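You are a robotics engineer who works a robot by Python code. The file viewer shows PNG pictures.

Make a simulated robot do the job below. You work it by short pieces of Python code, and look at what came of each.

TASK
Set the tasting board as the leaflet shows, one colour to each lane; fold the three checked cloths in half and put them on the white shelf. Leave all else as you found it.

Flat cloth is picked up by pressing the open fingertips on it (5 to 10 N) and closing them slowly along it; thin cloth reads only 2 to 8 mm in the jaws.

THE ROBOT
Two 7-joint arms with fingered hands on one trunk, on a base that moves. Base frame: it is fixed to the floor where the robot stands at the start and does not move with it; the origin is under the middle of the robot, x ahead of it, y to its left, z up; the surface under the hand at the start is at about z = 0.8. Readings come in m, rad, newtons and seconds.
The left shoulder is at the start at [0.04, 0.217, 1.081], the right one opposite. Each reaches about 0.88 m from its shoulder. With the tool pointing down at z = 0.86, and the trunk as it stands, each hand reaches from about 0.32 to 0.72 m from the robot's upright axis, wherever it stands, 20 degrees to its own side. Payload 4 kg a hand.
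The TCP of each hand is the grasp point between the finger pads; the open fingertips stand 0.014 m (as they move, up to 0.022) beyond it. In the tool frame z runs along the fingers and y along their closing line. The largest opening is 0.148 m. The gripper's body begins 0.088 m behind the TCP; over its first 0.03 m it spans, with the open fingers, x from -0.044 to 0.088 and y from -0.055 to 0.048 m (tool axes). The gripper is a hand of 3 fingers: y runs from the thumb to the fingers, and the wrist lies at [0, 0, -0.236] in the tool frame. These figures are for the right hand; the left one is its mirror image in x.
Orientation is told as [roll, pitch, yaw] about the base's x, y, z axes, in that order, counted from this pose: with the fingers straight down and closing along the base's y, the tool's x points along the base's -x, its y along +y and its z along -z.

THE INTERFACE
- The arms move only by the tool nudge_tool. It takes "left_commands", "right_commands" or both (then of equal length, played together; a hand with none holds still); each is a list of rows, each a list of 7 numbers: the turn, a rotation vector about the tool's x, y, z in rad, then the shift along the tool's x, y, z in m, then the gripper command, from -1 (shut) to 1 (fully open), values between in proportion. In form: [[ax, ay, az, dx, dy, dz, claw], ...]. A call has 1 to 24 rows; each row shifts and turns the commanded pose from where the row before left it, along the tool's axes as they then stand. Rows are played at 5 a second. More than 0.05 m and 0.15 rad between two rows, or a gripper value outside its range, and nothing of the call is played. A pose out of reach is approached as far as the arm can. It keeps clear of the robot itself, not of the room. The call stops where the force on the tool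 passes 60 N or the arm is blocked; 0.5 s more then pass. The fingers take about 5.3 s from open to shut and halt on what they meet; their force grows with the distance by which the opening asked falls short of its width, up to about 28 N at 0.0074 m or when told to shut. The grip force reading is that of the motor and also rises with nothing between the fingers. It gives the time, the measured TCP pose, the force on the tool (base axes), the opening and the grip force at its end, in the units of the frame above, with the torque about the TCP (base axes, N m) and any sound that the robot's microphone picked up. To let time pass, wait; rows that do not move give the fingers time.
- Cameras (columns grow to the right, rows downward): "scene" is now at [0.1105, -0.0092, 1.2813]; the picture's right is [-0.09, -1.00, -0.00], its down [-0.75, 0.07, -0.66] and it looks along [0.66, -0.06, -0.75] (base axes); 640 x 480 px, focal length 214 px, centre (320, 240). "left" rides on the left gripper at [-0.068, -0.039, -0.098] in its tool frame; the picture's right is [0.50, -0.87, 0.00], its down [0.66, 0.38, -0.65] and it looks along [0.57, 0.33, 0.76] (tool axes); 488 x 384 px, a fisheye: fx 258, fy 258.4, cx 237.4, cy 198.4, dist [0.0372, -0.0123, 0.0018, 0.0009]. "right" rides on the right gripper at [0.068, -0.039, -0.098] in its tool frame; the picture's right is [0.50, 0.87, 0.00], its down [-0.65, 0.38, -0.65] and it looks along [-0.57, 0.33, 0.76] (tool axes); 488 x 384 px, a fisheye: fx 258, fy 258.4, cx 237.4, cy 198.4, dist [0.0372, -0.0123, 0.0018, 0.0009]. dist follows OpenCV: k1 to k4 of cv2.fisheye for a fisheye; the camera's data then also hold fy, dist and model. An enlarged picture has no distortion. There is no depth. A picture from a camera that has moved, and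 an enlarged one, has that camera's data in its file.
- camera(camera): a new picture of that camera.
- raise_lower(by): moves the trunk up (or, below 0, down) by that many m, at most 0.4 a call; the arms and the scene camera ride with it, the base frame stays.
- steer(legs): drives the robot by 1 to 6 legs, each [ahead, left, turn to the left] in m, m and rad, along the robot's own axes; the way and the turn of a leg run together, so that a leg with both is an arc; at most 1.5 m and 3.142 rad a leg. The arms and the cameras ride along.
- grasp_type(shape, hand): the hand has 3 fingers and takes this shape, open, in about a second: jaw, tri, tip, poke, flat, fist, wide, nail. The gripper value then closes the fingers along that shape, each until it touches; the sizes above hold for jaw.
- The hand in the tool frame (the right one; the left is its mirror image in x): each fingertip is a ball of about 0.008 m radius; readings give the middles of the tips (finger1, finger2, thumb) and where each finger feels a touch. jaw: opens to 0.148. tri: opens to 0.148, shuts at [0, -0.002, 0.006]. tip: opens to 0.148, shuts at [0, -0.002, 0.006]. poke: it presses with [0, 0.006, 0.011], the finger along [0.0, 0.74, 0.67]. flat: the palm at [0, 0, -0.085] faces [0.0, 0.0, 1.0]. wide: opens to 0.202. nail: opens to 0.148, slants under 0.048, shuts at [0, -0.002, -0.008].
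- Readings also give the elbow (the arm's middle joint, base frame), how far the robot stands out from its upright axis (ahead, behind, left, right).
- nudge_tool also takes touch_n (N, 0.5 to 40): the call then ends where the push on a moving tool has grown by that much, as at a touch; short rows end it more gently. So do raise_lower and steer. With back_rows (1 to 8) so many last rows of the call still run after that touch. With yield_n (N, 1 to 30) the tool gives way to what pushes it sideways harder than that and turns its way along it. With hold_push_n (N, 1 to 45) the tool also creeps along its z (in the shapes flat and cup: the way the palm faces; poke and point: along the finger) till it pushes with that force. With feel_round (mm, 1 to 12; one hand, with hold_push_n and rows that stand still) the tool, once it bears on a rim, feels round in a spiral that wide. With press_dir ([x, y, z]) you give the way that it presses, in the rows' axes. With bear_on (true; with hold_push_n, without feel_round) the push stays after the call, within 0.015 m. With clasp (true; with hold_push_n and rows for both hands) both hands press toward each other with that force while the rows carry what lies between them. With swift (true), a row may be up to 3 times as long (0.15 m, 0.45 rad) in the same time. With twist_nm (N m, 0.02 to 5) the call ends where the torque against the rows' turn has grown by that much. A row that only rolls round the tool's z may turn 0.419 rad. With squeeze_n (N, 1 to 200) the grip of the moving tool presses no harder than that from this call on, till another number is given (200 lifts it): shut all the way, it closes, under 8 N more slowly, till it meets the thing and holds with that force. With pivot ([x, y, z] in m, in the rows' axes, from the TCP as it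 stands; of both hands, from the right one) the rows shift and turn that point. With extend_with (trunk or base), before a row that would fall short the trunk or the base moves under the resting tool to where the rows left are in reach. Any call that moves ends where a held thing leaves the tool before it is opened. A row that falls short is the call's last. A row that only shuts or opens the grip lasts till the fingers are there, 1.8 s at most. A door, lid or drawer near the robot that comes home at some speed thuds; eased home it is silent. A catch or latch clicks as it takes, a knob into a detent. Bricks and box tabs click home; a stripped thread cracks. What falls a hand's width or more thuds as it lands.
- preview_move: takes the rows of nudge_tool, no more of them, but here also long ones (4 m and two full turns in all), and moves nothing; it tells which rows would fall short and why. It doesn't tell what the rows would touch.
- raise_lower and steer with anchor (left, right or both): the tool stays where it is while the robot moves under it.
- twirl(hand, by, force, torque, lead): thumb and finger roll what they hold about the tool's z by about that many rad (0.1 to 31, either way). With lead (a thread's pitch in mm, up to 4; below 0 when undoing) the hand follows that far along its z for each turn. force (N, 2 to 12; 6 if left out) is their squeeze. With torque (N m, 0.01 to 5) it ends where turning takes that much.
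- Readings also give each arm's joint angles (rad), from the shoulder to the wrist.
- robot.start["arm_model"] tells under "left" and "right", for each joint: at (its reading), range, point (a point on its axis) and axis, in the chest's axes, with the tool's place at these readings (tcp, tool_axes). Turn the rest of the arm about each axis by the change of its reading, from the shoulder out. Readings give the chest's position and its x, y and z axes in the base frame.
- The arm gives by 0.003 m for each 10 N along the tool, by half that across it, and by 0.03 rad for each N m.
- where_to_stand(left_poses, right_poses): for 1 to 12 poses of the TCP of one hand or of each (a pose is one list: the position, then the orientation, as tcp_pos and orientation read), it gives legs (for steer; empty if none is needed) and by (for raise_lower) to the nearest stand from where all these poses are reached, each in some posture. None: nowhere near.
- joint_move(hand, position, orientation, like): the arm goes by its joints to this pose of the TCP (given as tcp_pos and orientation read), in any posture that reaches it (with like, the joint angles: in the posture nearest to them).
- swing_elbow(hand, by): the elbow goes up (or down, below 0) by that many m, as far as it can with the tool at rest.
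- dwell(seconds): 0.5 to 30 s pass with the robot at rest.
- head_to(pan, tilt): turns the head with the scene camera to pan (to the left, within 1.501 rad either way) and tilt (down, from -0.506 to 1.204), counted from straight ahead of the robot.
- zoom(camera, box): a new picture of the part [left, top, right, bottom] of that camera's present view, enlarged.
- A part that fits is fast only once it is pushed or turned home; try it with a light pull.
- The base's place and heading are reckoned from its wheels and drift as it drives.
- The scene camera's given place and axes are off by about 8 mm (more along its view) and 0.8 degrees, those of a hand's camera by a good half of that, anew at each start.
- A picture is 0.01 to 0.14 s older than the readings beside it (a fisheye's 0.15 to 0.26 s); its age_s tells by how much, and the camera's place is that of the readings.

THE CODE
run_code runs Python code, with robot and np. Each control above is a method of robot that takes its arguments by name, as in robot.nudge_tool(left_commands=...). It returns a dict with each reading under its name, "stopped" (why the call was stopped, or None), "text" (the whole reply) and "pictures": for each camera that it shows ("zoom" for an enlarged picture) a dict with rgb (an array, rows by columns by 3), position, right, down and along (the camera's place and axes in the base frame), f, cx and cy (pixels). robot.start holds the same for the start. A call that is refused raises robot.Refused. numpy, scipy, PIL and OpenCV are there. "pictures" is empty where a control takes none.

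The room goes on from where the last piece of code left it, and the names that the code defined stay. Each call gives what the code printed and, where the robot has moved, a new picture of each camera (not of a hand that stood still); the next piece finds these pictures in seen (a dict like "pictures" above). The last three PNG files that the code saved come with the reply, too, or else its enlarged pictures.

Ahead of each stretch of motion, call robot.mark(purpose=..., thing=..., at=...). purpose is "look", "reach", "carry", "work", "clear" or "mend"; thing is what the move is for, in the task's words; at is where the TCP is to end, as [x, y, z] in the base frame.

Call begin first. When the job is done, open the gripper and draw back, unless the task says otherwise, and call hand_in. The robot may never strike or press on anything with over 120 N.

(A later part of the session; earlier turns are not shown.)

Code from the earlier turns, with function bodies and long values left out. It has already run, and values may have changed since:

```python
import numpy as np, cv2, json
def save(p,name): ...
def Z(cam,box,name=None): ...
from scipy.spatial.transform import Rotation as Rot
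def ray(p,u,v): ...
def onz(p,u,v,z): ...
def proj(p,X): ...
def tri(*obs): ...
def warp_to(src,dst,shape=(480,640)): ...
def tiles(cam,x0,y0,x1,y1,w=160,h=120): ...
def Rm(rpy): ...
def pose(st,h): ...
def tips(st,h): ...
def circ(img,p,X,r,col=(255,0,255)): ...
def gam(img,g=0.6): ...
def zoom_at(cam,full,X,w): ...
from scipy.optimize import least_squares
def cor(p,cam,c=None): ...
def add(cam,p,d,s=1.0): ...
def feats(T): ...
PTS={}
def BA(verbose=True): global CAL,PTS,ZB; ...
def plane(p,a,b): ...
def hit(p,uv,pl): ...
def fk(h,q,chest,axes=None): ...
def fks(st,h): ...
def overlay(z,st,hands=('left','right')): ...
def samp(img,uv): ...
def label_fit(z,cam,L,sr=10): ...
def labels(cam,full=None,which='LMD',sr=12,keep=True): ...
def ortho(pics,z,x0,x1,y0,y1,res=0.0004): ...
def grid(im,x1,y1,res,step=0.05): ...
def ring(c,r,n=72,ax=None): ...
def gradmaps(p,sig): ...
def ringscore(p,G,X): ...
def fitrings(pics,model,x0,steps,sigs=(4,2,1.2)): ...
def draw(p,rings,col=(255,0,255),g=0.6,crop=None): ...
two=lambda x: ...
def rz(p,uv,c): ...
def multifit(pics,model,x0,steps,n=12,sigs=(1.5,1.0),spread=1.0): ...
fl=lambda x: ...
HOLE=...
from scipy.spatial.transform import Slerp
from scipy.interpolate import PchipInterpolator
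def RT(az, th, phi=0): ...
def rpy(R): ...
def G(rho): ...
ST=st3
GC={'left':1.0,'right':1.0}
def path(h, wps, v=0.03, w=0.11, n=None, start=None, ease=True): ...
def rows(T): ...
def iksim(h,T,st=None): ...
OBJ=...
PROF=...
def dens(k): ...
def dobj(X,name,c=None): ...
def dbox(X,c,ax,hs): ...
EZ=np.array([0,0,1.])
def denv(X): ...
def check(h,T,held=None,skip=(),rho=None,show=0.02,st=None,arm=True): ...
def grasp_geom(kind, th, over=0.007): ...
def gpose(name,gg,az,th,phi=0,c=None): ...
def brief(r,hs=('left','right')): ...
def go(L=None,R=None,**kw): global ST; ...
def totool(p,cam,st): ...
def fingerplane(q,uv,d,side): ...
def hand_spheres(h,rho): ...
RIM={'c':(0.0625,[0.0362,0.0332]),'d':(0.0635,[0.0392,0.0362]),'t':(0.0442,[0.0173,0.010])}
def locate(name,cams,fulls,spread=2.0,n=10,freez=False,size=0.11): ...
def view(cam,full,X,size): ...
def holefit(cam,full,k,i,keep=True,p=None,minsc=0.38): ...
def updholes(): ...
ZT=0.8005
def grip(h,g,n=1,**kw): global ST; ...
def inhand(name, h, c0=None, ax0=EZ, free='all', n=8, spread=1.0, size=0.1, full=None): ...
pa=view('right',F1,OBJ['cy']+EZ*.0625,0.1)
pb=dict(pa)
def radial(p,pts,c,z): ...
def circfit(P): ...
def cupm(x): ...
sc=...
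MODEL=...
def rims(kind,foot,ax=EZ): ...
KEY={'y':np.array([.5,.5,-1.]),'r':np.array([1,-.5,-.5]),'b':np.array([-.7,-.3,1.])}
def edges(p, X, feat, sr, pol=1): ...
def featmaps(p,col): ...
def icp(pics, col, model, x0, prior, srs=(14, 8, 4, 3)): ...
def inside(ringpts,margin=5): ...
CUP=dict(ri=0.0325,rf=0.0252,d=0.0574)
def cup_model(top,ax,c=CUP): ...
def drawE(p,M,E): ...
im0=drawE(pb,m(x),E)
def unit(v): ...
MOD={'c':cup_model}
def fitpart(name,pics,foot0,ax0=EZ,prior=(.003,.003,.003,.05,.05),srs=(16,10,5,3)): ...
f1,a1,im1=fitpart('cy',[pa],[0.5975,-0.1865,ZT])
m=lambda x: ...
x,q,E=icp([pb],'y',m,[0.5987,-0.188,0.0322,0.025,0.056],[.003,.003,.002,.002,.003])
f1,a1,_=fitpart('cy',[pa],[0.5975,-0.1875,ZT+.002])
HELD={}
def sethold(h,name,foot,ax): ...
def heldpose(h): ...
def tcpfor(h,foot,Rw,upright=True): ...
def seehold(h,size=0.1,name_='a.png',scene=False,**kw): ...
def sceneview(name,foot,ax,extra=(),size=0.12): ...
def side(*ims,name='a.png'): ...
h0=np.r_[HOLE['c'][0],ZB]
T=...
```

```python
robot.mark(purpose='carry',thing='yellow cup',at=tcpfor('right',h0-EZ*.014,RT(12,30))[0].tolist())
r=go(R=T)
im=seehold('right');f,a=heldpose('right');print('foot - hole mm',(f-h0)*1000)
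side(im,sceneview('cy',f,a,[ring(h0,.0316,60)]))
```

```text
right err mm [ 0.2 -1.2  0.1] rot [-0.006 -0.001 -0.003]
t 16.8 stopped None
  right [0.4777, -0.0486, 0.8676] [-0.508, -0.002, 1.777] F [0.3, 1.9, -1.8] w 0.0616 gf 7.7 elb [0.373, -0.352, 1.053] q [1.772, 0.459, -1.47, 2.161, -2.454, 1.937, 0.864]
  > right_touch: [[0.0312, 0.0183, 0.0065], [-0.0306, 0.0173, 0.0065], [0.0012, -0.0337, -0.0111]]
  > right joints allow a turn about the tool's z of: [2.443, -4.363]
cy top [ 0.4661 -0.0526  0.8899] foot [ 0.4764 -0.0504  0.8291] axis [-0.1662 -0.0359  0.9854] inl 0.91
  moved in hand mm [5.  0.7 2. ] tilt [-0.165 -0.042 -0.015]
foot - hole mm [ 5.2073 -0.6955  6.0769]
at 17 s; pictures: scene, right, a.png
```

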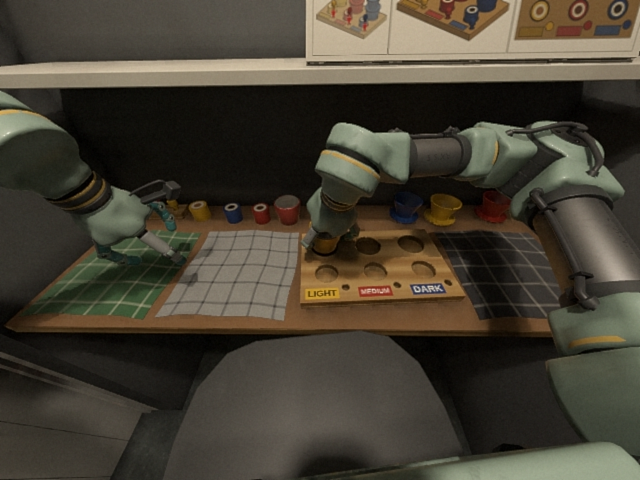

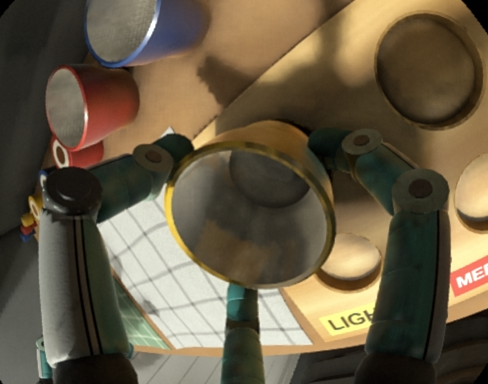

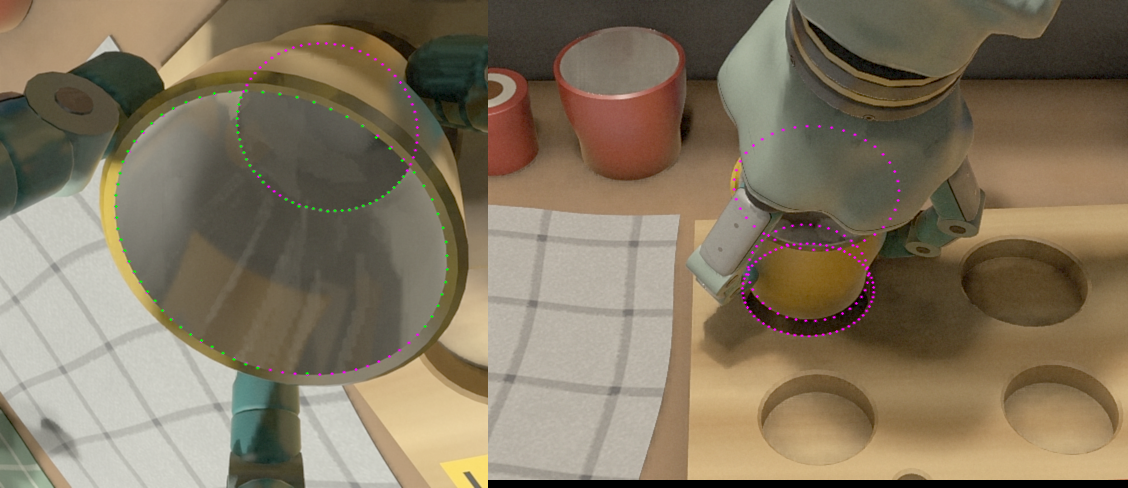

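```python
F=robot.camera(camera='right')['pictures']['right']
holefit('right',F,'c',1);o=labels('right',F,which='L')
T=path('right',[tcpfor('right',h0+EZ*.003,pose(ST,'right')[1])],w=0.06,n=4)
check('right',T,held=HELD['right'],rho=0.04)
r=go(R=T)
im=seehold('right');f,a=heldpose('right');print('foot - hole mm',(f-h0)*1000)
side(im,sceneview('cy',f,a,[ring(h0,.0316,60)]))
```

```text
right c 1 [ 0.4643 -0.156 ] [-0.3 -1.3] 0.5
right L {'TL': (3.6, -0.5), 'BL': (3.3, 0.2)}
right 4 rows {'shelf': (0.0275, 'wrist', 4), 'board': (0.0001, 'held', 0)}
  q end [ 1.7707  0.4263 -1.457   2.0015 -2.2934  1.9576  0.7312] elbow [ 0.3811 -0.3392  1.0516] ikerr 0.0 q5-7 max [2.4508 1.9576 0.8629]
right err mm [-0.4 -0.1 -0.6] rot [ 0.002 -0.005  0.005]
t 17.9 stopped None
  right [0.4785, -0.0466, 0.8631] [-0.342, -0.002, 1.782] F [-0.3, 0.9, -1.3] w 0.0616 gf 8.3 elb [0.377, -0.341, 1.053] q [1.77, 0.429, -1.457, 2.011, -2.299, 1.955, 0.735]
  > right_touch: [[0.031, 0.0188, 0.0048], [-0.0295, 0.0182, 0.0059], [0.0008, -0.0345, -0.0106]]
  > right joints allow a turn about the tool's z of: [2.618, -4.014]
cy top [ 0.471  -0.0498  0.8872] foot [ 0.4712 -0.0498  0.8255] axis [-0.0039  0.0001  1.    ] inl 0.94
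  moved in hand mm [ 0.2 -0.1  0.2] tilt [0.001 0.002 0.   ]
foot - hole mm [ 0.0546 -0.1434  2.5487]
at 18 s; pictures: scene, right, a.png
```

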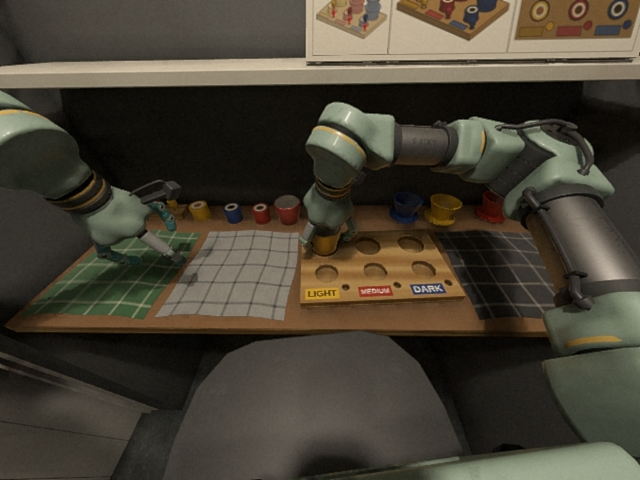

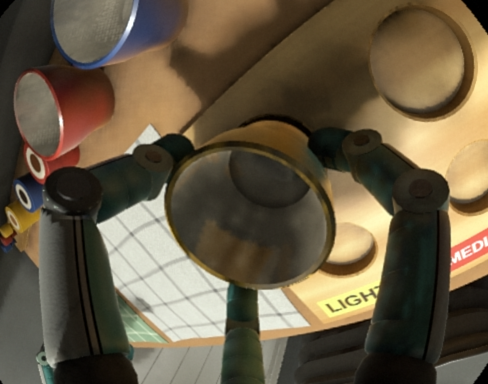

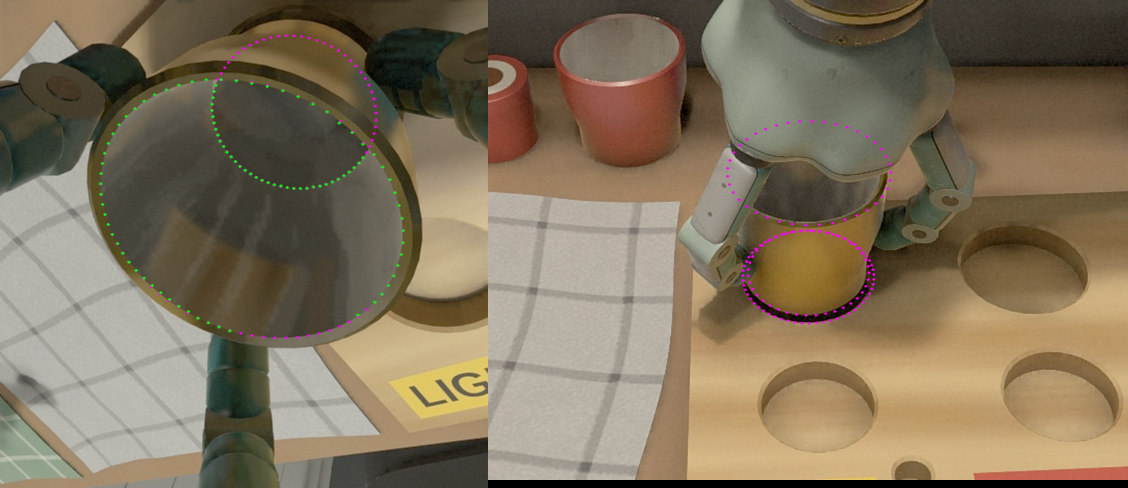

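```python
def lower(h,dz,touch=4,step=0.004,dxy=(0,0),**kw):
    p,R=pose(ST,h);n=max(1,int(np.ceil(dz/step)));T=[(p,R,GC[h])]+[(p+np.array([dxy[0]*min(1,(i+1)/1),dxy[1]*min(1,(i+1)/1),-dz*(i+1)/n]),R,GC[h]) for i in range(n)]
    return go(**{'L' if h=='left' else 'R':T},touch_n=touch,**kw)
r=lower('right',0.018)
f,a=heldpose('right');print('by arm',(f-h0)*1000)
im=seehold('right');f,a=heldpose('right');print('foot - hole mm',(f-h0)*1000)
side(im,sceneview('cy',f,a,[ring(h0,.0316,60)]))
```

```text
right err mm [ 0.  -0.1  1.8] rot [ 0.    -0.002 -0.   ]
t 19.3 stopped None
  right [0.4785, -0.0467, 0.8469] [-0.344, -0.002, 1.782] F [0.5, 0.5, 1.8] w 0.0619 gf 7.7 elb [0.379, -0.342, 1.042] q [1.74, 0.431, -1.473, 2.028, -2.328, 1.936, 0.757]
  > right_touch: [[0.0317, 0.019, 0.0044], [-0.0299, 0.0181, 0.0059], [0.0011, -0.0337, -0.011]]
  > right joints allow a turn about the tool's z of: [2.618, -4.014]
by arm [  0.128   -0.2276 -13.6669]
cy top [ 0.4709 -0.0498  0.8712] foot [ 0.471  -0.05    0.8095] axis [-0.0015  0.0028  1.    ] inl 0.95
  moved in hand mm [-0.3 -0.1  0.2] tilt [0.004 0.003 0.   ]
foot - hole mm [ -0.124   -0.3205 -13.437 ]
at 19 s; pictures: scene, right, a.png
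```

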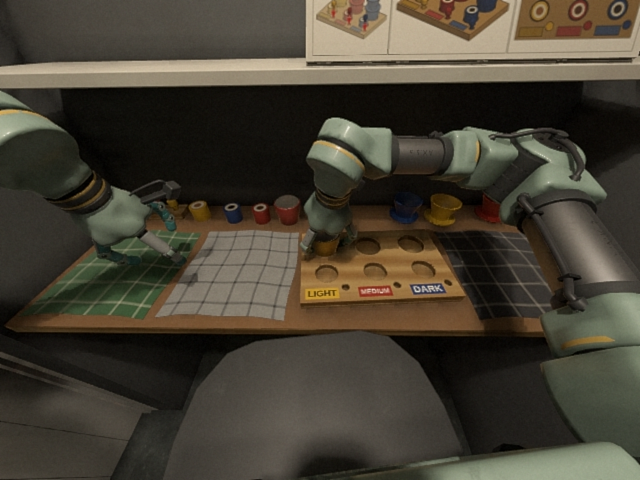

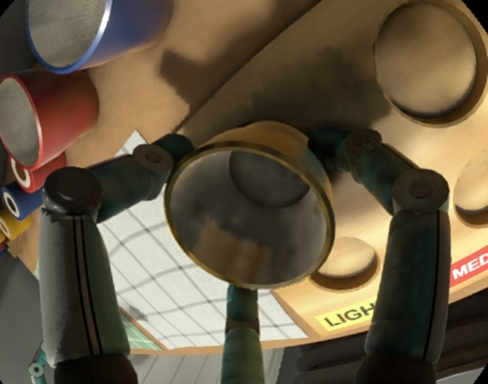

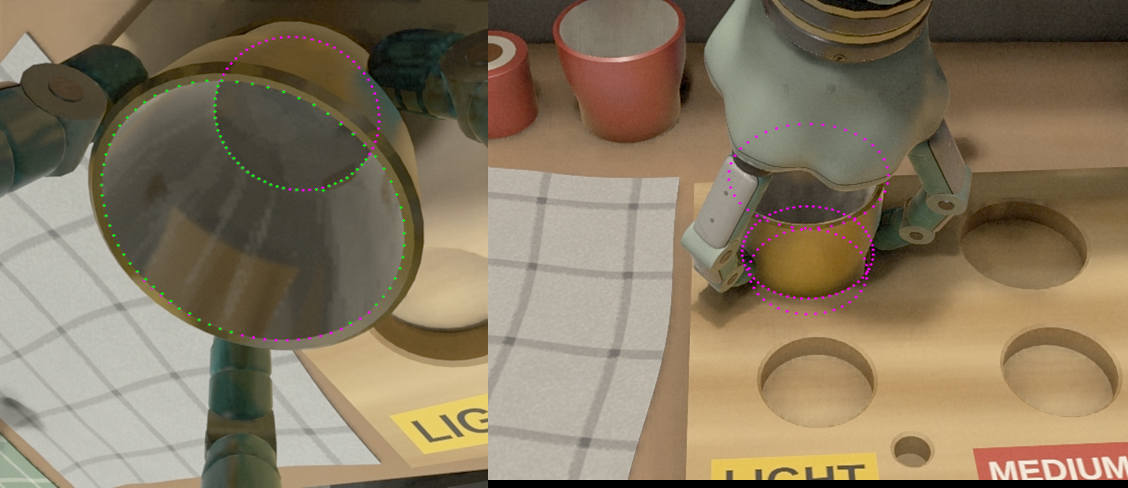

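```python
OBJ['cy']=np.r_[HOLE['c'][0],ZB-.0137];print(HELD['right'])
p,R=pose(ST,'right');print('tcp-foot',p-heldpose('right')[0])
gc=np.array([0.007,0.0385,0.04])
OBJ['cb']=np.array([0.6085,-0.057,ZT]);OBJ['cr']=np.array([0.6195,0.038,ZT])
pg,Rg=gpose('cb',gc,12,20)
GC['right']=G(0.040)
Tr=path('right',[(p+[0,0,0.002],R,G(.056))],ease=False)
T=path('right',[(p+[0.004,0.001,0.015],RT(8,25),G(.062)),([0.53,-0.045,0.866],RT(3,29),G(.062)),(pg+[-0.02,-0.004,0.022],RT(10,28),G(.056)),(pg,Rg,G(.052))],v=0.025,start=Tr[-1])
check('right',T);check('right',Tr);
```

```text
('cy', array([0.0017, 0.0201, 0.0325]), array([-0.005 , -0.3365, -0.9417]))
tcp-foot [0.0075 0.0033 0.0374]
right 10 rows {'shelf': (0.0202, 'wrist', 6), 'wall': (0.0134, 'f2', 10), 'table': (0.0155, 'f0', 10), 'board': (0.0012, 'f0', 0), 'cy': (0.0096, 'f0', 1), 'cb': (0.0065, 'f2', 8)}
  q end [ 1.706   0.3445 -1.5227  1.4752 -2.2767  1.7634  0.3858] elbow [ 0.3942 -0.3107  1.0283] ikerr 0.0 q5-7 max [2.4756 1.9656 0.8738]
right 6 rows {'shelf': (0.0402, 'wrist', 6), 'board': (0.0012, 'f0', 6), 'cy': (-0.0055, 'f0', 0)}
  q end [ 1.7429  0.4313 -1.4697  2.0239 -2.3215  1.9376  0.7525] elbow [ 0.3824 -0.3411  1.0412] ikerr 0.0 q5-7 max [2.325  1.9376 0.755 ]
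at 19 s; pictures: none, as the robot has not moved
```

```python
def path(h,wps,v=0.03,w=0.11,n=None,start=None,ease=True,gs=0.07):
    p0,R0_=start[:2] if start else pose(ST,h);g0=start[2] if start else GC[h]
    P=[p0]+[np.array(a[0],float) for a in wps];Rs=[R0_];Gs=[g0]
    for a in wps:
        Rs.append(Rs[-1] if len(a)<2 or a[1] is None else a[1]);Gs.append(Gs[-1] if len(a)<3 or a[2] is None else a[2])
    c=[max(np.linalg.norm(P[i+1]-P[i])/v,Rot.from_matrix(Rs[i].T@Rs[i+1]).magnitude()/w,abs(Gs[i+1]-Gs[i])/gs,1e-3) for i in range(len(wps))]
    s=np.r_[0,np.cumsum(c)];n=n or max(1,int(np.ceil(s[-1]+(2.2 if ease and s[-1]>1.5 else 0))))
    k=np.arange(n)+0.5;sp=np.minimum(1,np.minimum(k/2,(n-k)/2.5)) if ease else np.ones(n)
    u=np.minimum(np.cumsum(sp)/sp.sum()*s[-1],s[-1])
    Pp=PchipInterpolator(s,np.array(P))(u);Rr=Slerp(s,Rot.from_matrix(Rs))(u).as_matrix();Gg=np.interp(u,s,Gs)
    return [(p0,R0_,g0)]+list(zip(Pp,Rr,Gg))
def release(h,rho):
    p,R=pose(ST,h);return (p,R,G(rho))
def withrel(T): return [(T[0][0],T[0][1],-1.0)]+T
T=path('right',[(p+[0.004,0.001,0.016],RT(8,25),G(.062)),([0.53,-0.045,0.867],RT(3,29),G(.062)),(pg+[-0.016,-0.004,0.022],RT(10,28),G(.057)),(pg,Rg,G(.052))],v=0.025,start=release('right',.049))
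check('right',T)
robot.mark(purpose='clear',thing='yellow cup',at=p.tolist())
r=grip('right',G(.049));HELD.pop('right')
robot.mark(purpose='reach',thing='blue cup',at=pg.tolist())
r=go(R=T)
def look(name,h,size=0.1,prior=(.003,.003,.0003,.002,.002)):
    F=robot.camera(camera=h)['pictures'][h];p=view(h,F,OBJ[name]+EZ*RIM[name[0]][0],size)
    f,a,im=fitpart(name,[p],OBJ[name],prior=prior);print('  off mm',np.round((f-OBJ[name])*1000,1));return f,im[0]
f,im=look('cb','right');side(im)
```

```text
right 14 rows {'shelf': (0.0199, 'wrist', 9), 'wall': (0.0134, 'f2', 14), 'table': (0.0155, 'f0', 14), 'board': (0.0004, 'f0', 0), 'cy': (0.0033, 'f0', 0), 'cb': (0.0068, 'f1', 13)}
  q end [ 1.7056  0.3444 -1.522   1.4752 -2.2774  1.7641  0.3854] elbow [ 0.3942 -0.3107  1.0282] ikerr 0.0 q5-7 max [2.4785 1.9652 0.8758]
t 20.7 stopped None
  right [0.4785, -0.0461, 0.8465] [-0.34, 0.0, 1.782] F [-0.3, 3.1, 2.3] w 0.0832 gf 0.0 elb [0.379, -0.341, 1.042] q [1.74, 0.429, -1.475, 2.025, -2.328, 1.936, 0.756]
  > left_mean force: [0.13, 0.65, -0.25]
  > right_mean force: [-0.01, 1.69, 1.55]
  > right_touch: [[0.0441, 0.0299, 0.0147], -, -]
  > right joints allow a turn about the tool's z of: [2.618, -4.014]
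  tips [[0.0466, 0.0258, 0.0055], [-0.0418, 0.0246, 0.0055], [-0.0004, -0.0486, 0.0061]] torque [-0.32, -0.01, -0.11]
right err mm [ 0.2  0.  -2. ] rot [-0.001  0.003 -0.005]
t 24.0 stopped None
  right [0.6155, -0.0555, 0.837] [-0.346, 0.0, 1.775] F [-0.3, 1.0, -0.1] w 0.0878 gf 0.1 elb [0.39, -0.311, 1.031] q [1.707, 0.344, -1.529, 1.477, -2.276, 1.759, 0.396]
  > right joints allow a turn about the tool's z of: [2.967, -3.491]
cb top [ 0.6073 -0.0587  0.8636] foot [ 0.6074 -0.0587  0.8019] axis [-0.0007  0.0009  1.    ] inl 0.91
  off mm [-1.1 -1.7  1.4]
at 24 s; pictures: scene, right, a.png
```

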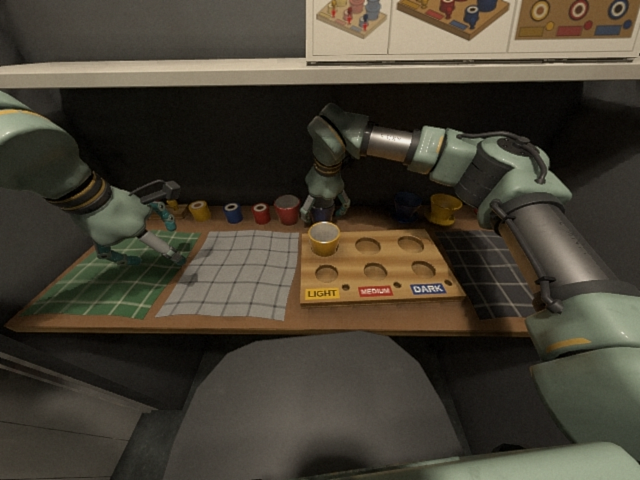

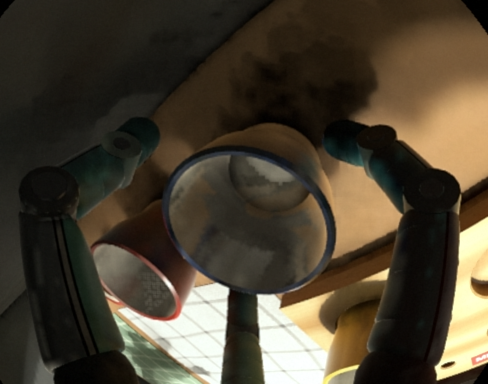

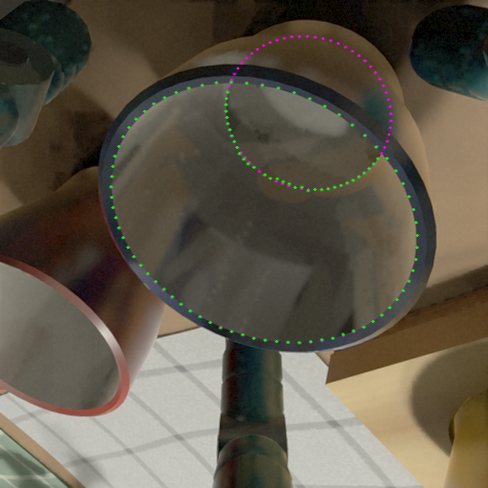

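```python
OBJ['cb']=f
r=grip('right',-1.0,1,squeeze_n=8)
sethold('right','cb',f,EZ);im=seehold('right');print(HELD['right'])
h2=np.r_[HOLE['c'][2],ZB]
T=path('right',[tcpfor('right',[0.598,-0.075,ZT+.011],RT(10,23),False),tcpfor('right',[0.565,-0.16,ZB+.007],RT(5,30),False),tcpfor('right',[0.505,-0.23,ZB+.008],RT(3,29),False),tcpfor('right',h2+EZ*.004,RT(8,20))],v=0.025)
check('right',T,held=HELD['right'],rho=0.04)
side(im)
```

```text
t 26.0 stopped None
  right [0.6153, -0.0556, 0.8367] [-0.346, 0.0, 1.773] F [-0.5, 0.9, 0.2] w 0.0576 gf 7.3 elb [0.39, -0.312, 1.031] q [1.707, 0.344, -1.529, 1.477, -2.276, 1.759, 0.396]
  > left_mean force: [0.03, 0.67, 0.03]
  > right_mean force: [-0.27, 1.1, 0.08]
  > right_touch: [[0.0302, 0.0165, 0.0046], [-0.0282, 0.018, 0.0048], [-0.0005, -0.0251, 0.0023]]
  > right joints allow a turn about the tool's z of: [2.967, -3.491]
  tips [[0.0345, 0.0191, 0.0051], [-0.0354, 0.0194, 0.0058], [-0.0006, -0.0311, 0.0053]] torque [-0.17, 0.02, -0.05]
cb top [ 0.6062 -0.0591  0.8653] foot [ 0.6096 -0.0585  0.8037] axis [-0.0556 -0.0087  0.9984] inl 0.91
  moved in hand mm [2.2 0.2 1.8] tilt [-0.056 -0.009 -0.002]
('cb', array([0.0017, 0.017 , 0.029 ]), array([-0.0026, -0.2858, -0.9583]))
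right 13 rows {'shelf': (0.016, 'wrist', 13), 'wall': (0.0148, 'f2', 0), 'table': (0.0016, 'held', 0), 'board': (0.0003, 'held', 8), 'cy': (0.0126, 'f1', 4)}
  q end [ 1.8199  0.9917 -1.5138  2.1186 -2.1666  1.8998  0.384 ] elbow [ 0.2613 -0.5048  1.036 ] ikerr 0.0 q5-7 max [2.419  1.8998 0.6339]
at 26 s; pictures: scene, right, a.png
```

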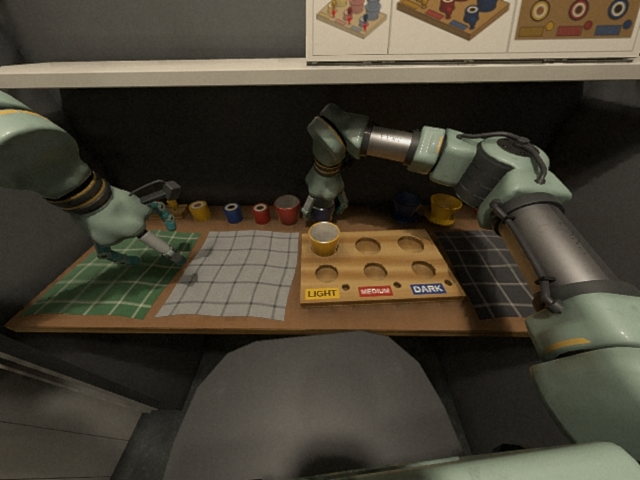

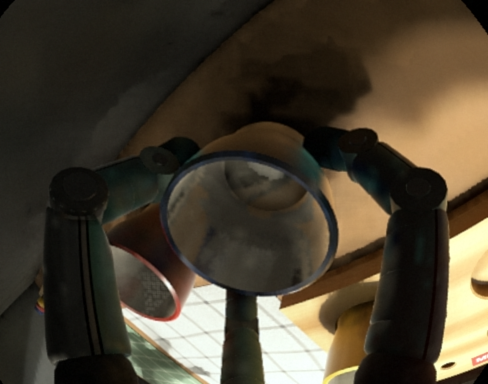

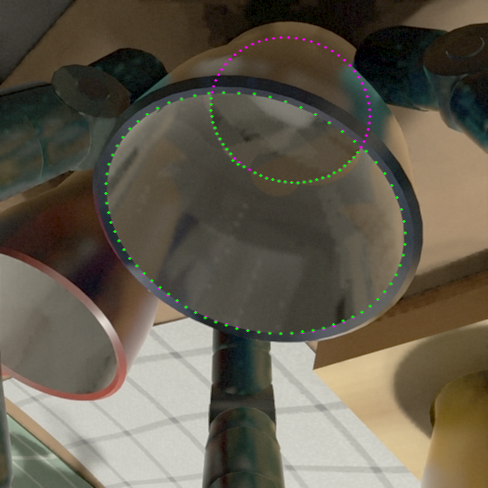

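```python
T=path('right',[tcpfor('right',[0.598,-0.075,ZT+.013],RT(10,23),False),tcpfor('right',[0.57,-0.16,ZB+.010],RT(5,30),False),tcpfor('right',[0.505,-0.235,ZB+.012],RT(3,28),False),tcpfor('right',h2+EZ*.004,RT(5,20))],v=0.025)
check('right',T,held=HELD['right'],rho=0.04)
robot.mark(purpose='carry',thing='blue cup',at=tcpfor('right',h2-EZ*.014,RT(5,20))[0].tolist())
r=go(R=T)
im=seehold('right');f,a=heldpose('right');print('foot - hole mm',(f-h2)*1000,HELD['right'])
side(im,sceneview('cb',f,a,[ring(h2,.0316,60)]))
```

```text
right 13 rows {'shelf': (0.0163, 'wrist', 13), 'wall': (0.0148, 'f2', 0), 'table': (0.0016, 'held', 0), 'board': (0.003, 'held', 13), 'cy': (0.0162, 'f1', 4)}
  q end [ 1.82    0.9844 -1.5136  2.1213 -2.1839  1.9182  0.4349] elbow [ 0.2634 -0.5031  1.0366] ikerr 0.0 q5-7 max [2.4109 1.9182 0.6174]
right err mm [ 1.8 -0.9  0. ] rot [0.002 0.006 0.005]
t 29.6 stopped None
  right [0.4679, -0.2582, 0.8596] [-0.284, -0.005, 1.663] F [0.0, 0.9, -1.6] w 0.0565 gf 7.7 elb [0.261, -0.504, 1.038] q [1.815, 0.983, -1.511, 2.112, -2.185, 1.918, 0.421]
  > right_touch: [[0.0303, 0.019, 0.0047], [-0.0289, 0.0194, 0.0048], [0.0002, -0.0239, 0.0016]]
  > right joints allow a turn about the tool's z of: [3.142, -3.491]
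cb top [ 0.4588 -0.2606  0.8885] foot [ 0.4594 -0.2605  0.8268] axis [-0.0101 -0.0026  0.9999] inl 0.85
  moved in hand mm [-0.5  0.  -0.3] tilt [-0.016 -0.001 -0.   ]
foot - hole mm [ 1.1039 -0.8101  3.78  ] ('cb', array([0.0016, 0.0175, 0.0291]), array([-0.0033, -0.2703, -0.9628]))
at 30 s; pictures: scene, right, a.png
```

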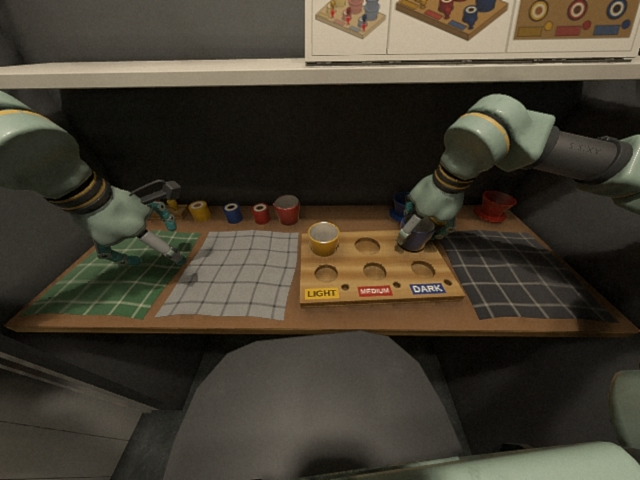

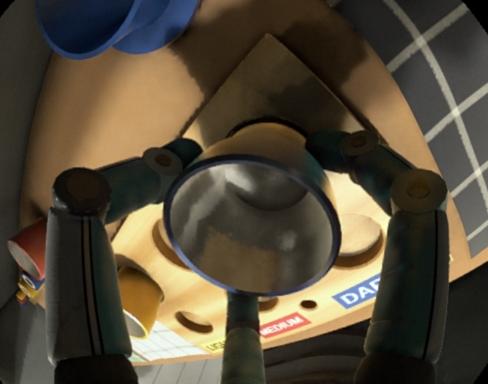

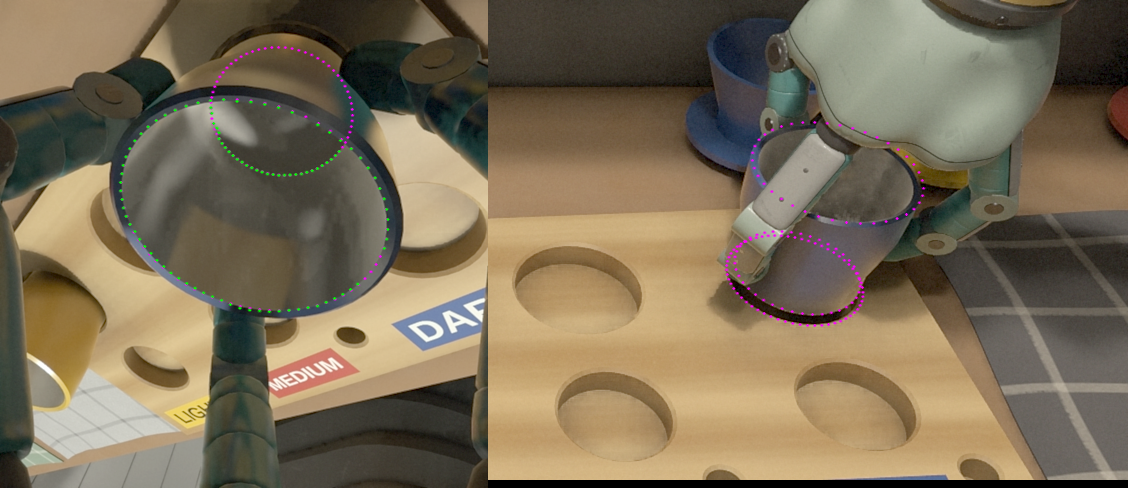

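```python
r=lower('right',0.0168,dxy=(h2-f)[:2])
im=seehold('right');f,a=heldpose('right');print('foot - hole mm',(f-h2)*1000)
side(im,sceneview('cb',f,a,[ring(h2,.0316,60)]))
OBJ['cb']=np.r_[HOLE['c'][2],ZB-.0137]
gc=np.array([0.006,0.0405,0.04])
p,R=pose(ST,'right');pg,Rg=gpose('cr',gc,20,20)
T=path('right',[(p+[0,0,.003],R,G(.048)),(p+[0.002,0.0,0.018],RT(3,25),G(.061)),([0.525,-0.24,0.869],RT(8,30),G(.062)),([0.575,-0.13,0.866],RT(15,30),G(.06)),(pg+[-0.02,-0.03,0.022],RT(20,28),G(.058)),(pg+[-0.009,-0.004,0.017],RT(20,26),G(.056)),(pg,Rg,G(.052))],v=0.032,start=release('right',.039))
check('right',T);print(tips(ST,'left'),ST['left_tcp_pos'])
```

```text
right err mm [0.1 0.1 0.9] rot [0. 0. 0.]
t 31.2 stopped None
  right [0.4669, -0.2573, 0.8437] [-0.284, -0.005, 1.663] F [1.1, -0.9, 0.4] w 0.0569 gf 8.3 elb [0.261, -0.505, 1.03] q [1.778, 0.988, -1.517, 2.133, -2.208, 1.89, 0.45]
  > right_touch: [[0.0298, 0.0183, 0.0047], [-0.0289, 0.0188, 0.0054], [0.0008, -0.0237, 0.0024]]
  > right joints allow a turn about the tool's z of: [2.967, -3.665]
cb top [ 0.4578 -0.2603  0.873 ] foot [ 0.4592 -0.2601  0.8113] axis [-0.0213 -0.0034  0.9998] inl 0.85
  moved in hand mm [ 0.7 -0.5  0.4] tilt [-0.011 -0.001 -0.   ]
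foot - hole mm [  0.8417  -0.4259 -11.6843]
right 24 rows {'shelf': (0.0197, 'wrist', 13), 'wall': (0.0161, 'cam', 24), 'table': (0.0175, 'f0', 24), 'board': (-0.0003, 'f0', 1), 'cy': (0.0088, 'f1', 17), 'cb': (-0.0061, 'f0', 0), 'cr': (0.0071, 'f0', 23)}
  q end [ 1.711   0.1072 -1.5279  1.2336 -2.2257  1.7083  0.2712] elbow [ 0.4058 -0.2253  1.0315] ikerr 0.0 q5-7 max [2.3503 1.8952 0.5674]
[[0.4879 0.2754 0.8989]
 [0.4213 0.3254 0.8774]
 [0.4125 0.2388 0.8768]] [0.4387, 0.28, 0.89]
at 31 s; pictures: scene, right, a.png
```

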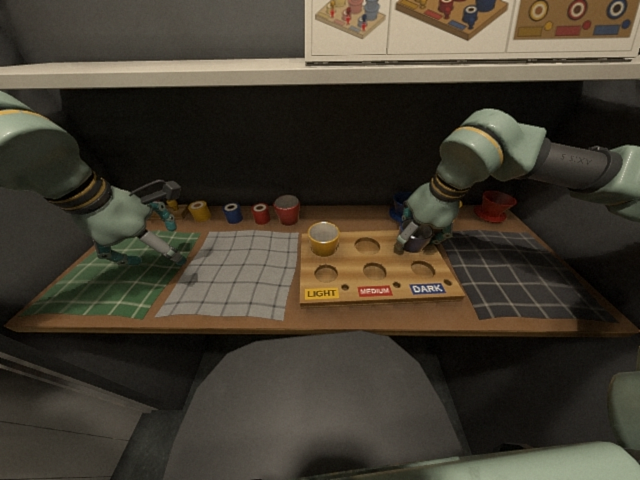

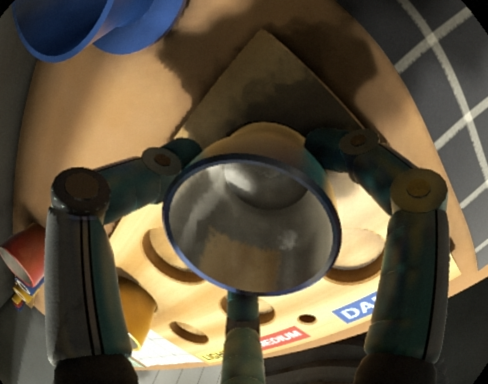

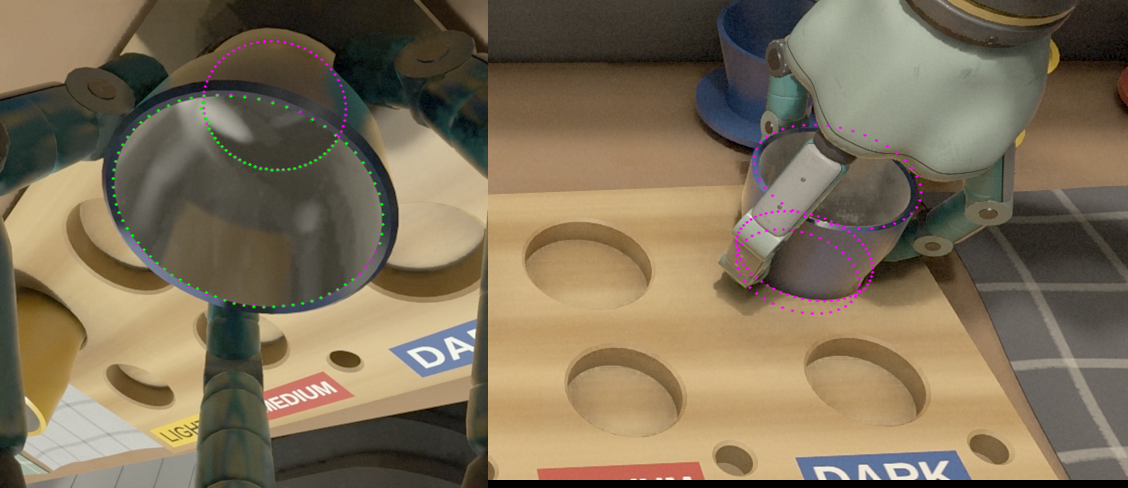

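```python
robot.mark(purpose='clear',thing='blue cup',at=p.tolist())
r=grip('right',G(.044));HELD.pop('right')
p,R=pose(ST,'right')
F=robot.camera(camera='right')['pictures']['right']
f,a,im0=fitpart('cb',[view('right',F,OBJ['cb']+EZ*.062,.1)],OBJ['cb']);print('foot - hole mm',(f-h2)*1000)
T=path('right',[(p+[0,0,.005],R,G(.050)),(p+[0.002,0.0,0.019],RT(3,25),G(.061)),([0.525,-0.24,0.870],RT(8,30),G(.062)),([0.575,-0.13,0.867],RT(15,30),G(.06)),(pg+[-0.02,-0.03,0.023],RT(20,28),G(.058)),(pg+[-0.009,-0.004,0.018],RT(20,26),G(.056)),(pg+EZ*.0008,Rg,G(.052))],v=0.034)
check('right',T)
robot.mark(purpose='reach',thing='red cup',at=pg.tolist())
r=go(R=T)
f,im=look('cr','right');print('tcp-foot',pose(ST,'right')[0]-f);side(im0[0],im)
```

```text
t 32.8 stopped None
  right [0.4664, -0.2562, 0.8451] [-0.283, -0.003, 1.663] F [-0.4, 1.5, 5.1] w 0.077 gf 0.0 elb [0.262, -0.504, 1.031] q [1.782, 0.984, -1.517, 2.129, -2.206, 1.895, 0.449]
  > left_mean force: [0.27, 0.57, 0.06]
  > right_mean force: [0.13, 0.74, 2.29]
  > right_touch: [[0.041, 0.0291, 0.0154], [-0.0424, 0.0305, 0.0156], -]
  > right joints allow a turn about the tool's z of: [2.967, -3.665]
  tips [[0.0419, 0.0252, 0.0056], [-0.0433, 0.0254, 0.0055], [-0.0004, -0.0443, 0.0055]] torque [-0.14, 0.1, -0.02]
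cb top [ 0.4567 -0.2613  0.872 ] foot [ 0.4566 -0.2615  0.8103] axis [0.0017 0.0029 1.    ] inl 0.86
foot - hole mm [ -1.6633  -1.8119 -12.7187]
right 21 rows {'shelf': (0.0186, 'wrist', 11), 'wall': (0.0161, 'cam', 21), 'table': (0.0183, 'f0', 21), 'board': (0.0006, 'f0', 0), 'cy': (0.0082, 'f1', 14), 'cb': (-0.0026, 'f0', 0), 'cr': (0.0069, 'f0', 20)}
  q end [ 1.7126  0.1068 -1.5276  1.2281 -2.2227  1.7085  0.266 ] elbow [ 0.4047 -0.2246  1.0319] ikerr 0.0 q5-7 max [2.3467 1.9036 0.5585]
right err mm [ 0.5 -0.1 -0.8] rot [ 0.001 -0.003  0.002]
t 38.5 stopped None
  right [0.6256, 0.04, 0.841] [-0.352, 0.0, 1.922] F [-0.2, 1.1, -0.3] w 0.0878 gf 0.1 elb [0.403, -0.228, 1.033] q [1.709, 0.113, -1.522, 1.246, -2.238, 1.71, 0.276]
  > right joints allow a turn about the tool's z of: [2.967, -3.316]
cr top [0.6182 0.0354 0.8634] foot [0.6182 0.0353 0.8017] axis [-0.0003  0.0022  1.    ] inl 0.94
  off mm [-1.3 -2.7  1.2]
tcp-foot [0.0074 0.0047 0.0393]
at 38 s; pictures: scene, right, a.png
```

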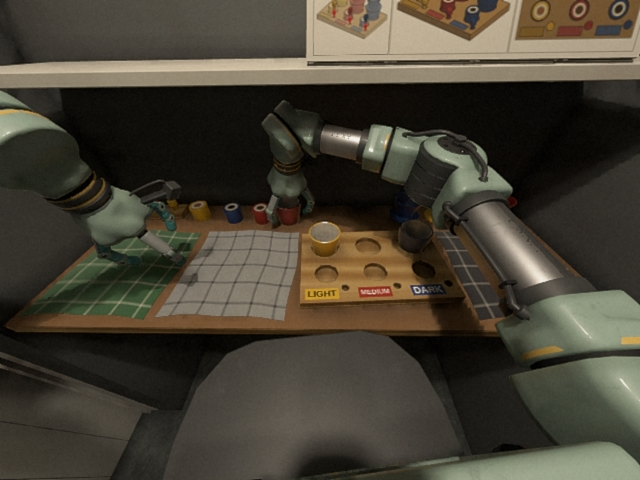

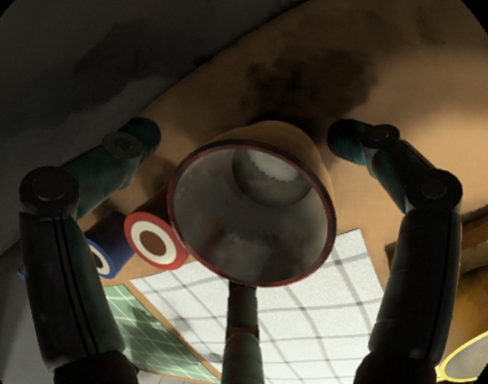

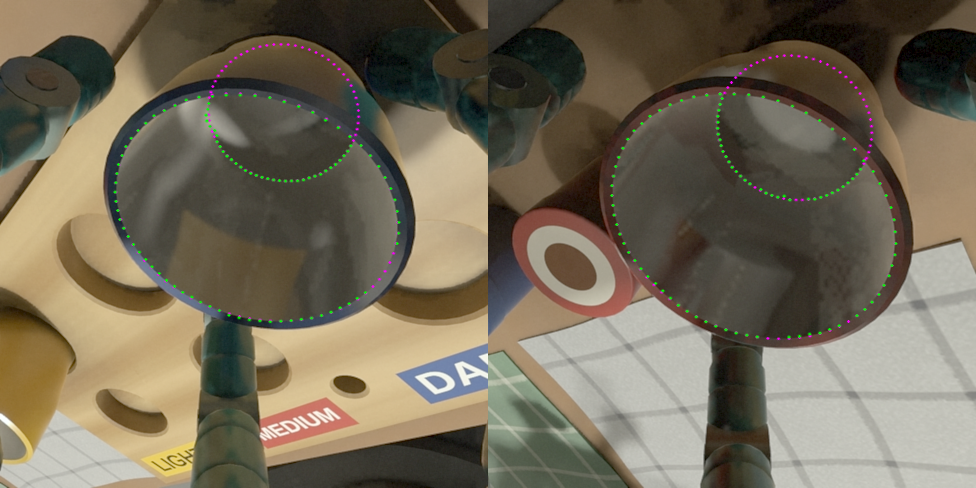

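```python
OBJ['cr']=f
o=labels('scene',keep=False)
r=grip('right',-1.0,1,squeeze_n=8)
sethold('right','cr',f,EZ);im0=seehold('right');print(HELD['right'])
h1=np.r_[HOLE['c'][1],ZB]
T=path('right',[tcpfor('right',[0.612,0.015,ZT+.011],RT(18,23),False),tcpfor('right',[0.592,-0.08,ZB+.006],RT(8,30),False),tcpfor('right',[0.545,-0.145,ZB+.012],RT(-2,30),False),tcpfor('right',h1+EZ*.005,RT(-3,20))],v=0.025)
res=check('right',T,held=HELD['right'],rho=0.04)
side(im0)
```

```text
scene L {'TL': (-2.7, 0.7), 'TR': (-2.2, 1.6), 'BR': (-2.3, 2.1), 'BL': (-3.2, 1.6)}
scene M {'TL': (-2.1, 2.0), 'TR': (-2.0, 2.6), 'BR': (-2.1, 3.2), 'BL': (-2.3, 2.5)}
scene D {'TL': (-1.1, 2.8), 'TR': (-0.4, 3.6), 'BR': (-0.6, 3.9), 'BL': (-1.1, 3.0)}
t 40.7 stopped None
  right [0.6256, 0.0392, 0.841] [-0.351, 0.0, 1.922] F [0.1, 1.6, -0.4] w 0.0583 gf 7.8 elb [0.403, -0.229, 1.033] q [1.709, 0.115, -1.522, 1.248, -2.238, 1.71, 0.274]
  > left_mean force: [0.18, 0.43, -0.23]
  > right_mean force: [0.08, 1.11, -0.19]
  > right_touch: [[0.0306, 0.0178, 0.0062], [-0.0302, 0.0183, 0.005], [-0.0003, -0.0288, -0.0009]]
  > right joints allow a turn about the tool's z of: [2.967, -3.316]
  tips [[0.0358, 0.0188, 0.0063], [-0.0352, 0.0203, 0.0069], [0.0004, -0.0317, 0.0047]] torque [-0.21, -0.02, -0.06]
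cr top [0.6174 0.035  0.8653] foot [0.6205 0.0359 0.8037] axis [-0.0503 -0.014   0.9986] inl 0.92
  moved in hand mm [2.3 0.6 2. ] tilt [-0.05  -0.014 -0.001]
('cr', array([0.0013, 0.0184, 0.033 ]), array([-0.0042, -0.2945, -0.9556]))
right 14 rows {'shelf': (0.0126, 'wrist', 11), 'wall': (0.0156, 'cam', 0), 'table': (0.0017, 'held', 0), 'board': (0.004, 'held', 14), 'cy': (0.0108, 'f1', 11), 'cb': (0.0172, 'f0', 12)}
  q end [ 1.8094  0.6776 -1.4878  2.092  -2.2598  2.0134  0.7952] elbow [ 0.3378 -0.4205  1.0532] ikerr 0.0 q5-7 max [2.4478 2.0134 0.7952]
at 41 s; pictures: scene, right, a.png
```

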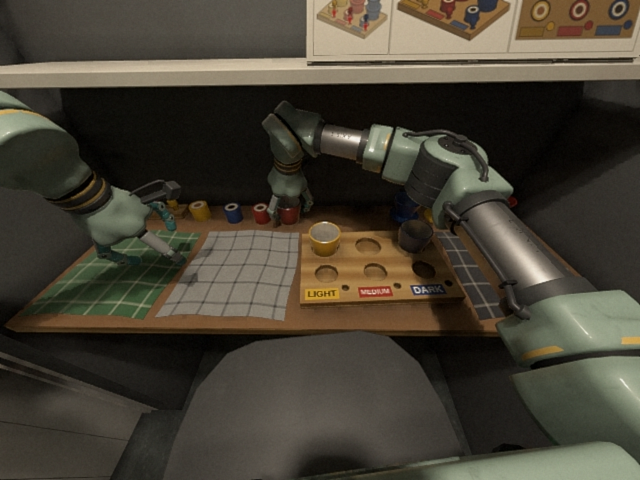

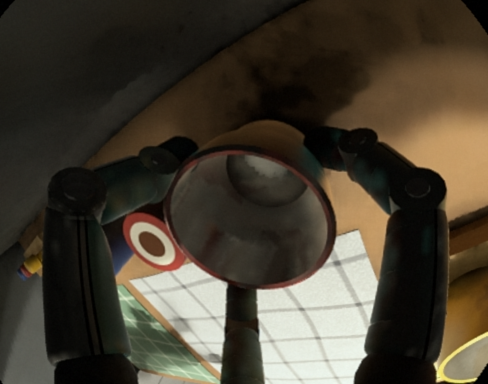

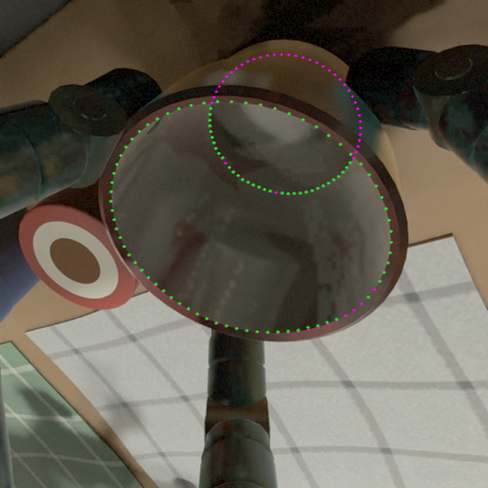

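```python
PTS0={k:v.copy() for k,v in PTS.items()};HOLE0={k:[np.array(x) for x in v] for k,v in HOLE.items()};BC=np.array([0.40,-0.15]);BS=np.zeros(3)
def btf(X,b):
    X=np.array(X,float);c,s=np.cos(b[2]),np.sin(b[2]);Y=X.copy();Y[:2]=BC+b[:2]+np.array([[c,-s],[s,c]])@(X[:2]-BC);return Y
def board_update(cam='scene',which='LMD',apply=True):
    global BS
    import io,contextlib
    with contextlib.redirect_stdout(io.StringIO()): res=labels(cam,which=which,keep=False)
    O=[(cor(z,cam),k,uv) for z,o in res for k,uv in o.items()]
    if len(O)<2: print('no labels');return
    s=least_squares(lambda b:np.concatenate([proj(p,btf(PTS0[k],b))-uv for p,k,uv in O]+[(b-BS)/[.003,.003,.003]]),BS,x_scale=.001,loss='soft_l1')
    print(cam,'board shift mm/mrad',np.round(s.x*1000,1),len(O),'pts rms',round(np.std(s.fun),2))
    if apply:
        BS=s.x
        for k in PTS0:
            if k[0]=='b':PTS[k]=btf(PTS0[k],BS)
        for k in HOLE0: HOLE[k]=[btf(x,BS) for x in HOLE0[k]]
    return s.x
board_update()
h1=np.r_[HOLE['c'][1],ZB];print(h1)
T=path('right',[tcpfor('right',[0.612,0.015,ZT+.011],RT(18,23),False),tcpfor('right',[0.592,-0.085,ZB+.005],RT(8,30),False),tcpfor('right',[0.545,-0.152,ZB+.011],RT(-3,31),False),tcpfor('right',h1+EZ*.005,RT(-3,20))],v=0.025)
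res=check('right',T,held=HELD['right'],rho=0.04)
robot.mark(purpose='carry',thing='red cup',at=tcpfor('right',h1-EZ*.014,RT(-3,20))[0].tolist())
r=go(R=T)
im=seehold('right');f,a=heldpose('right');board_update();h1=np.r_[HOLE['c'][1],ZB];print('foot - hole mm',(f-h1)*1000,HELD['right'])
side(im,sceneview('cr',f,a,[ring(h1,.0316,60)]))
```

```text
scene board shift mm/mrad [-1.1  0.9 -3.9] 12 pts rms 0.33
[ 0.4635 -0.1541  0.823 ]
right 14 rows {'shelf': (0.0151, 'wrist', 12), 'wall': (0.0156, 'cam', 0), 'table': (0.0017, 'held', 0), 'board': (0.0034, 'held', 10), 'cy': (0.0116, 'f1', 12), 'cb': (0.0171, 'f0', 12)}
  q end [ 1.8091  0.6766 -1.4863  2.0957 -2.2602  2.0154  0.7988] elbow [ 0.338  -0.4201  1.0532] ikerr 0.0 q5-7 max [2.4658 2.0154 0.8145]
right err mm [-0.9 -0.3  0.1] rot [ 0.003  0.001 -0.003]
t 44.0 stopped None
  right [0.4705, -0.1536, 0.865] [-0.298, -0.007, 1.515] F [0.3, 1.0, -1.6] w 0.058 gf 7.8 elb [0.334, -0.422, 1.057] q [1.813, 0.675, -1.492, 2.103, -2.258, 2.009, 0.812]
  > right_touch: [[0.0305, 0.0182, 0.0067], [-0.0295, 0.0197, 0.005], [-0.0001, -0.0269, -0.0011]]
  > right joints allow a turn about the tool's z of: [2.618, -4.014]
cr top [ 0.4618 -0.1548  0.8894] foot [ 0.4619 -0.1546  0.8277] axis [-0.0009 -0.003   1.    ] inl 0.97
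  moved in hand mm [-0.7 -0.3 -0.3] tilt [-0.002 -0.    -0.   ]
scene board shift mm/mrad [-1.1  0.8 -4.3] 12 pts rms 0.23
foot - hole mm [-1.627  -0.4055  4.7465] ('cr', array([0.0017, 0.0191, 0.0331]), array([-0.004 , -0.293 , -0.9561]))
at 44 s; pictures: scene, right, a.png
```

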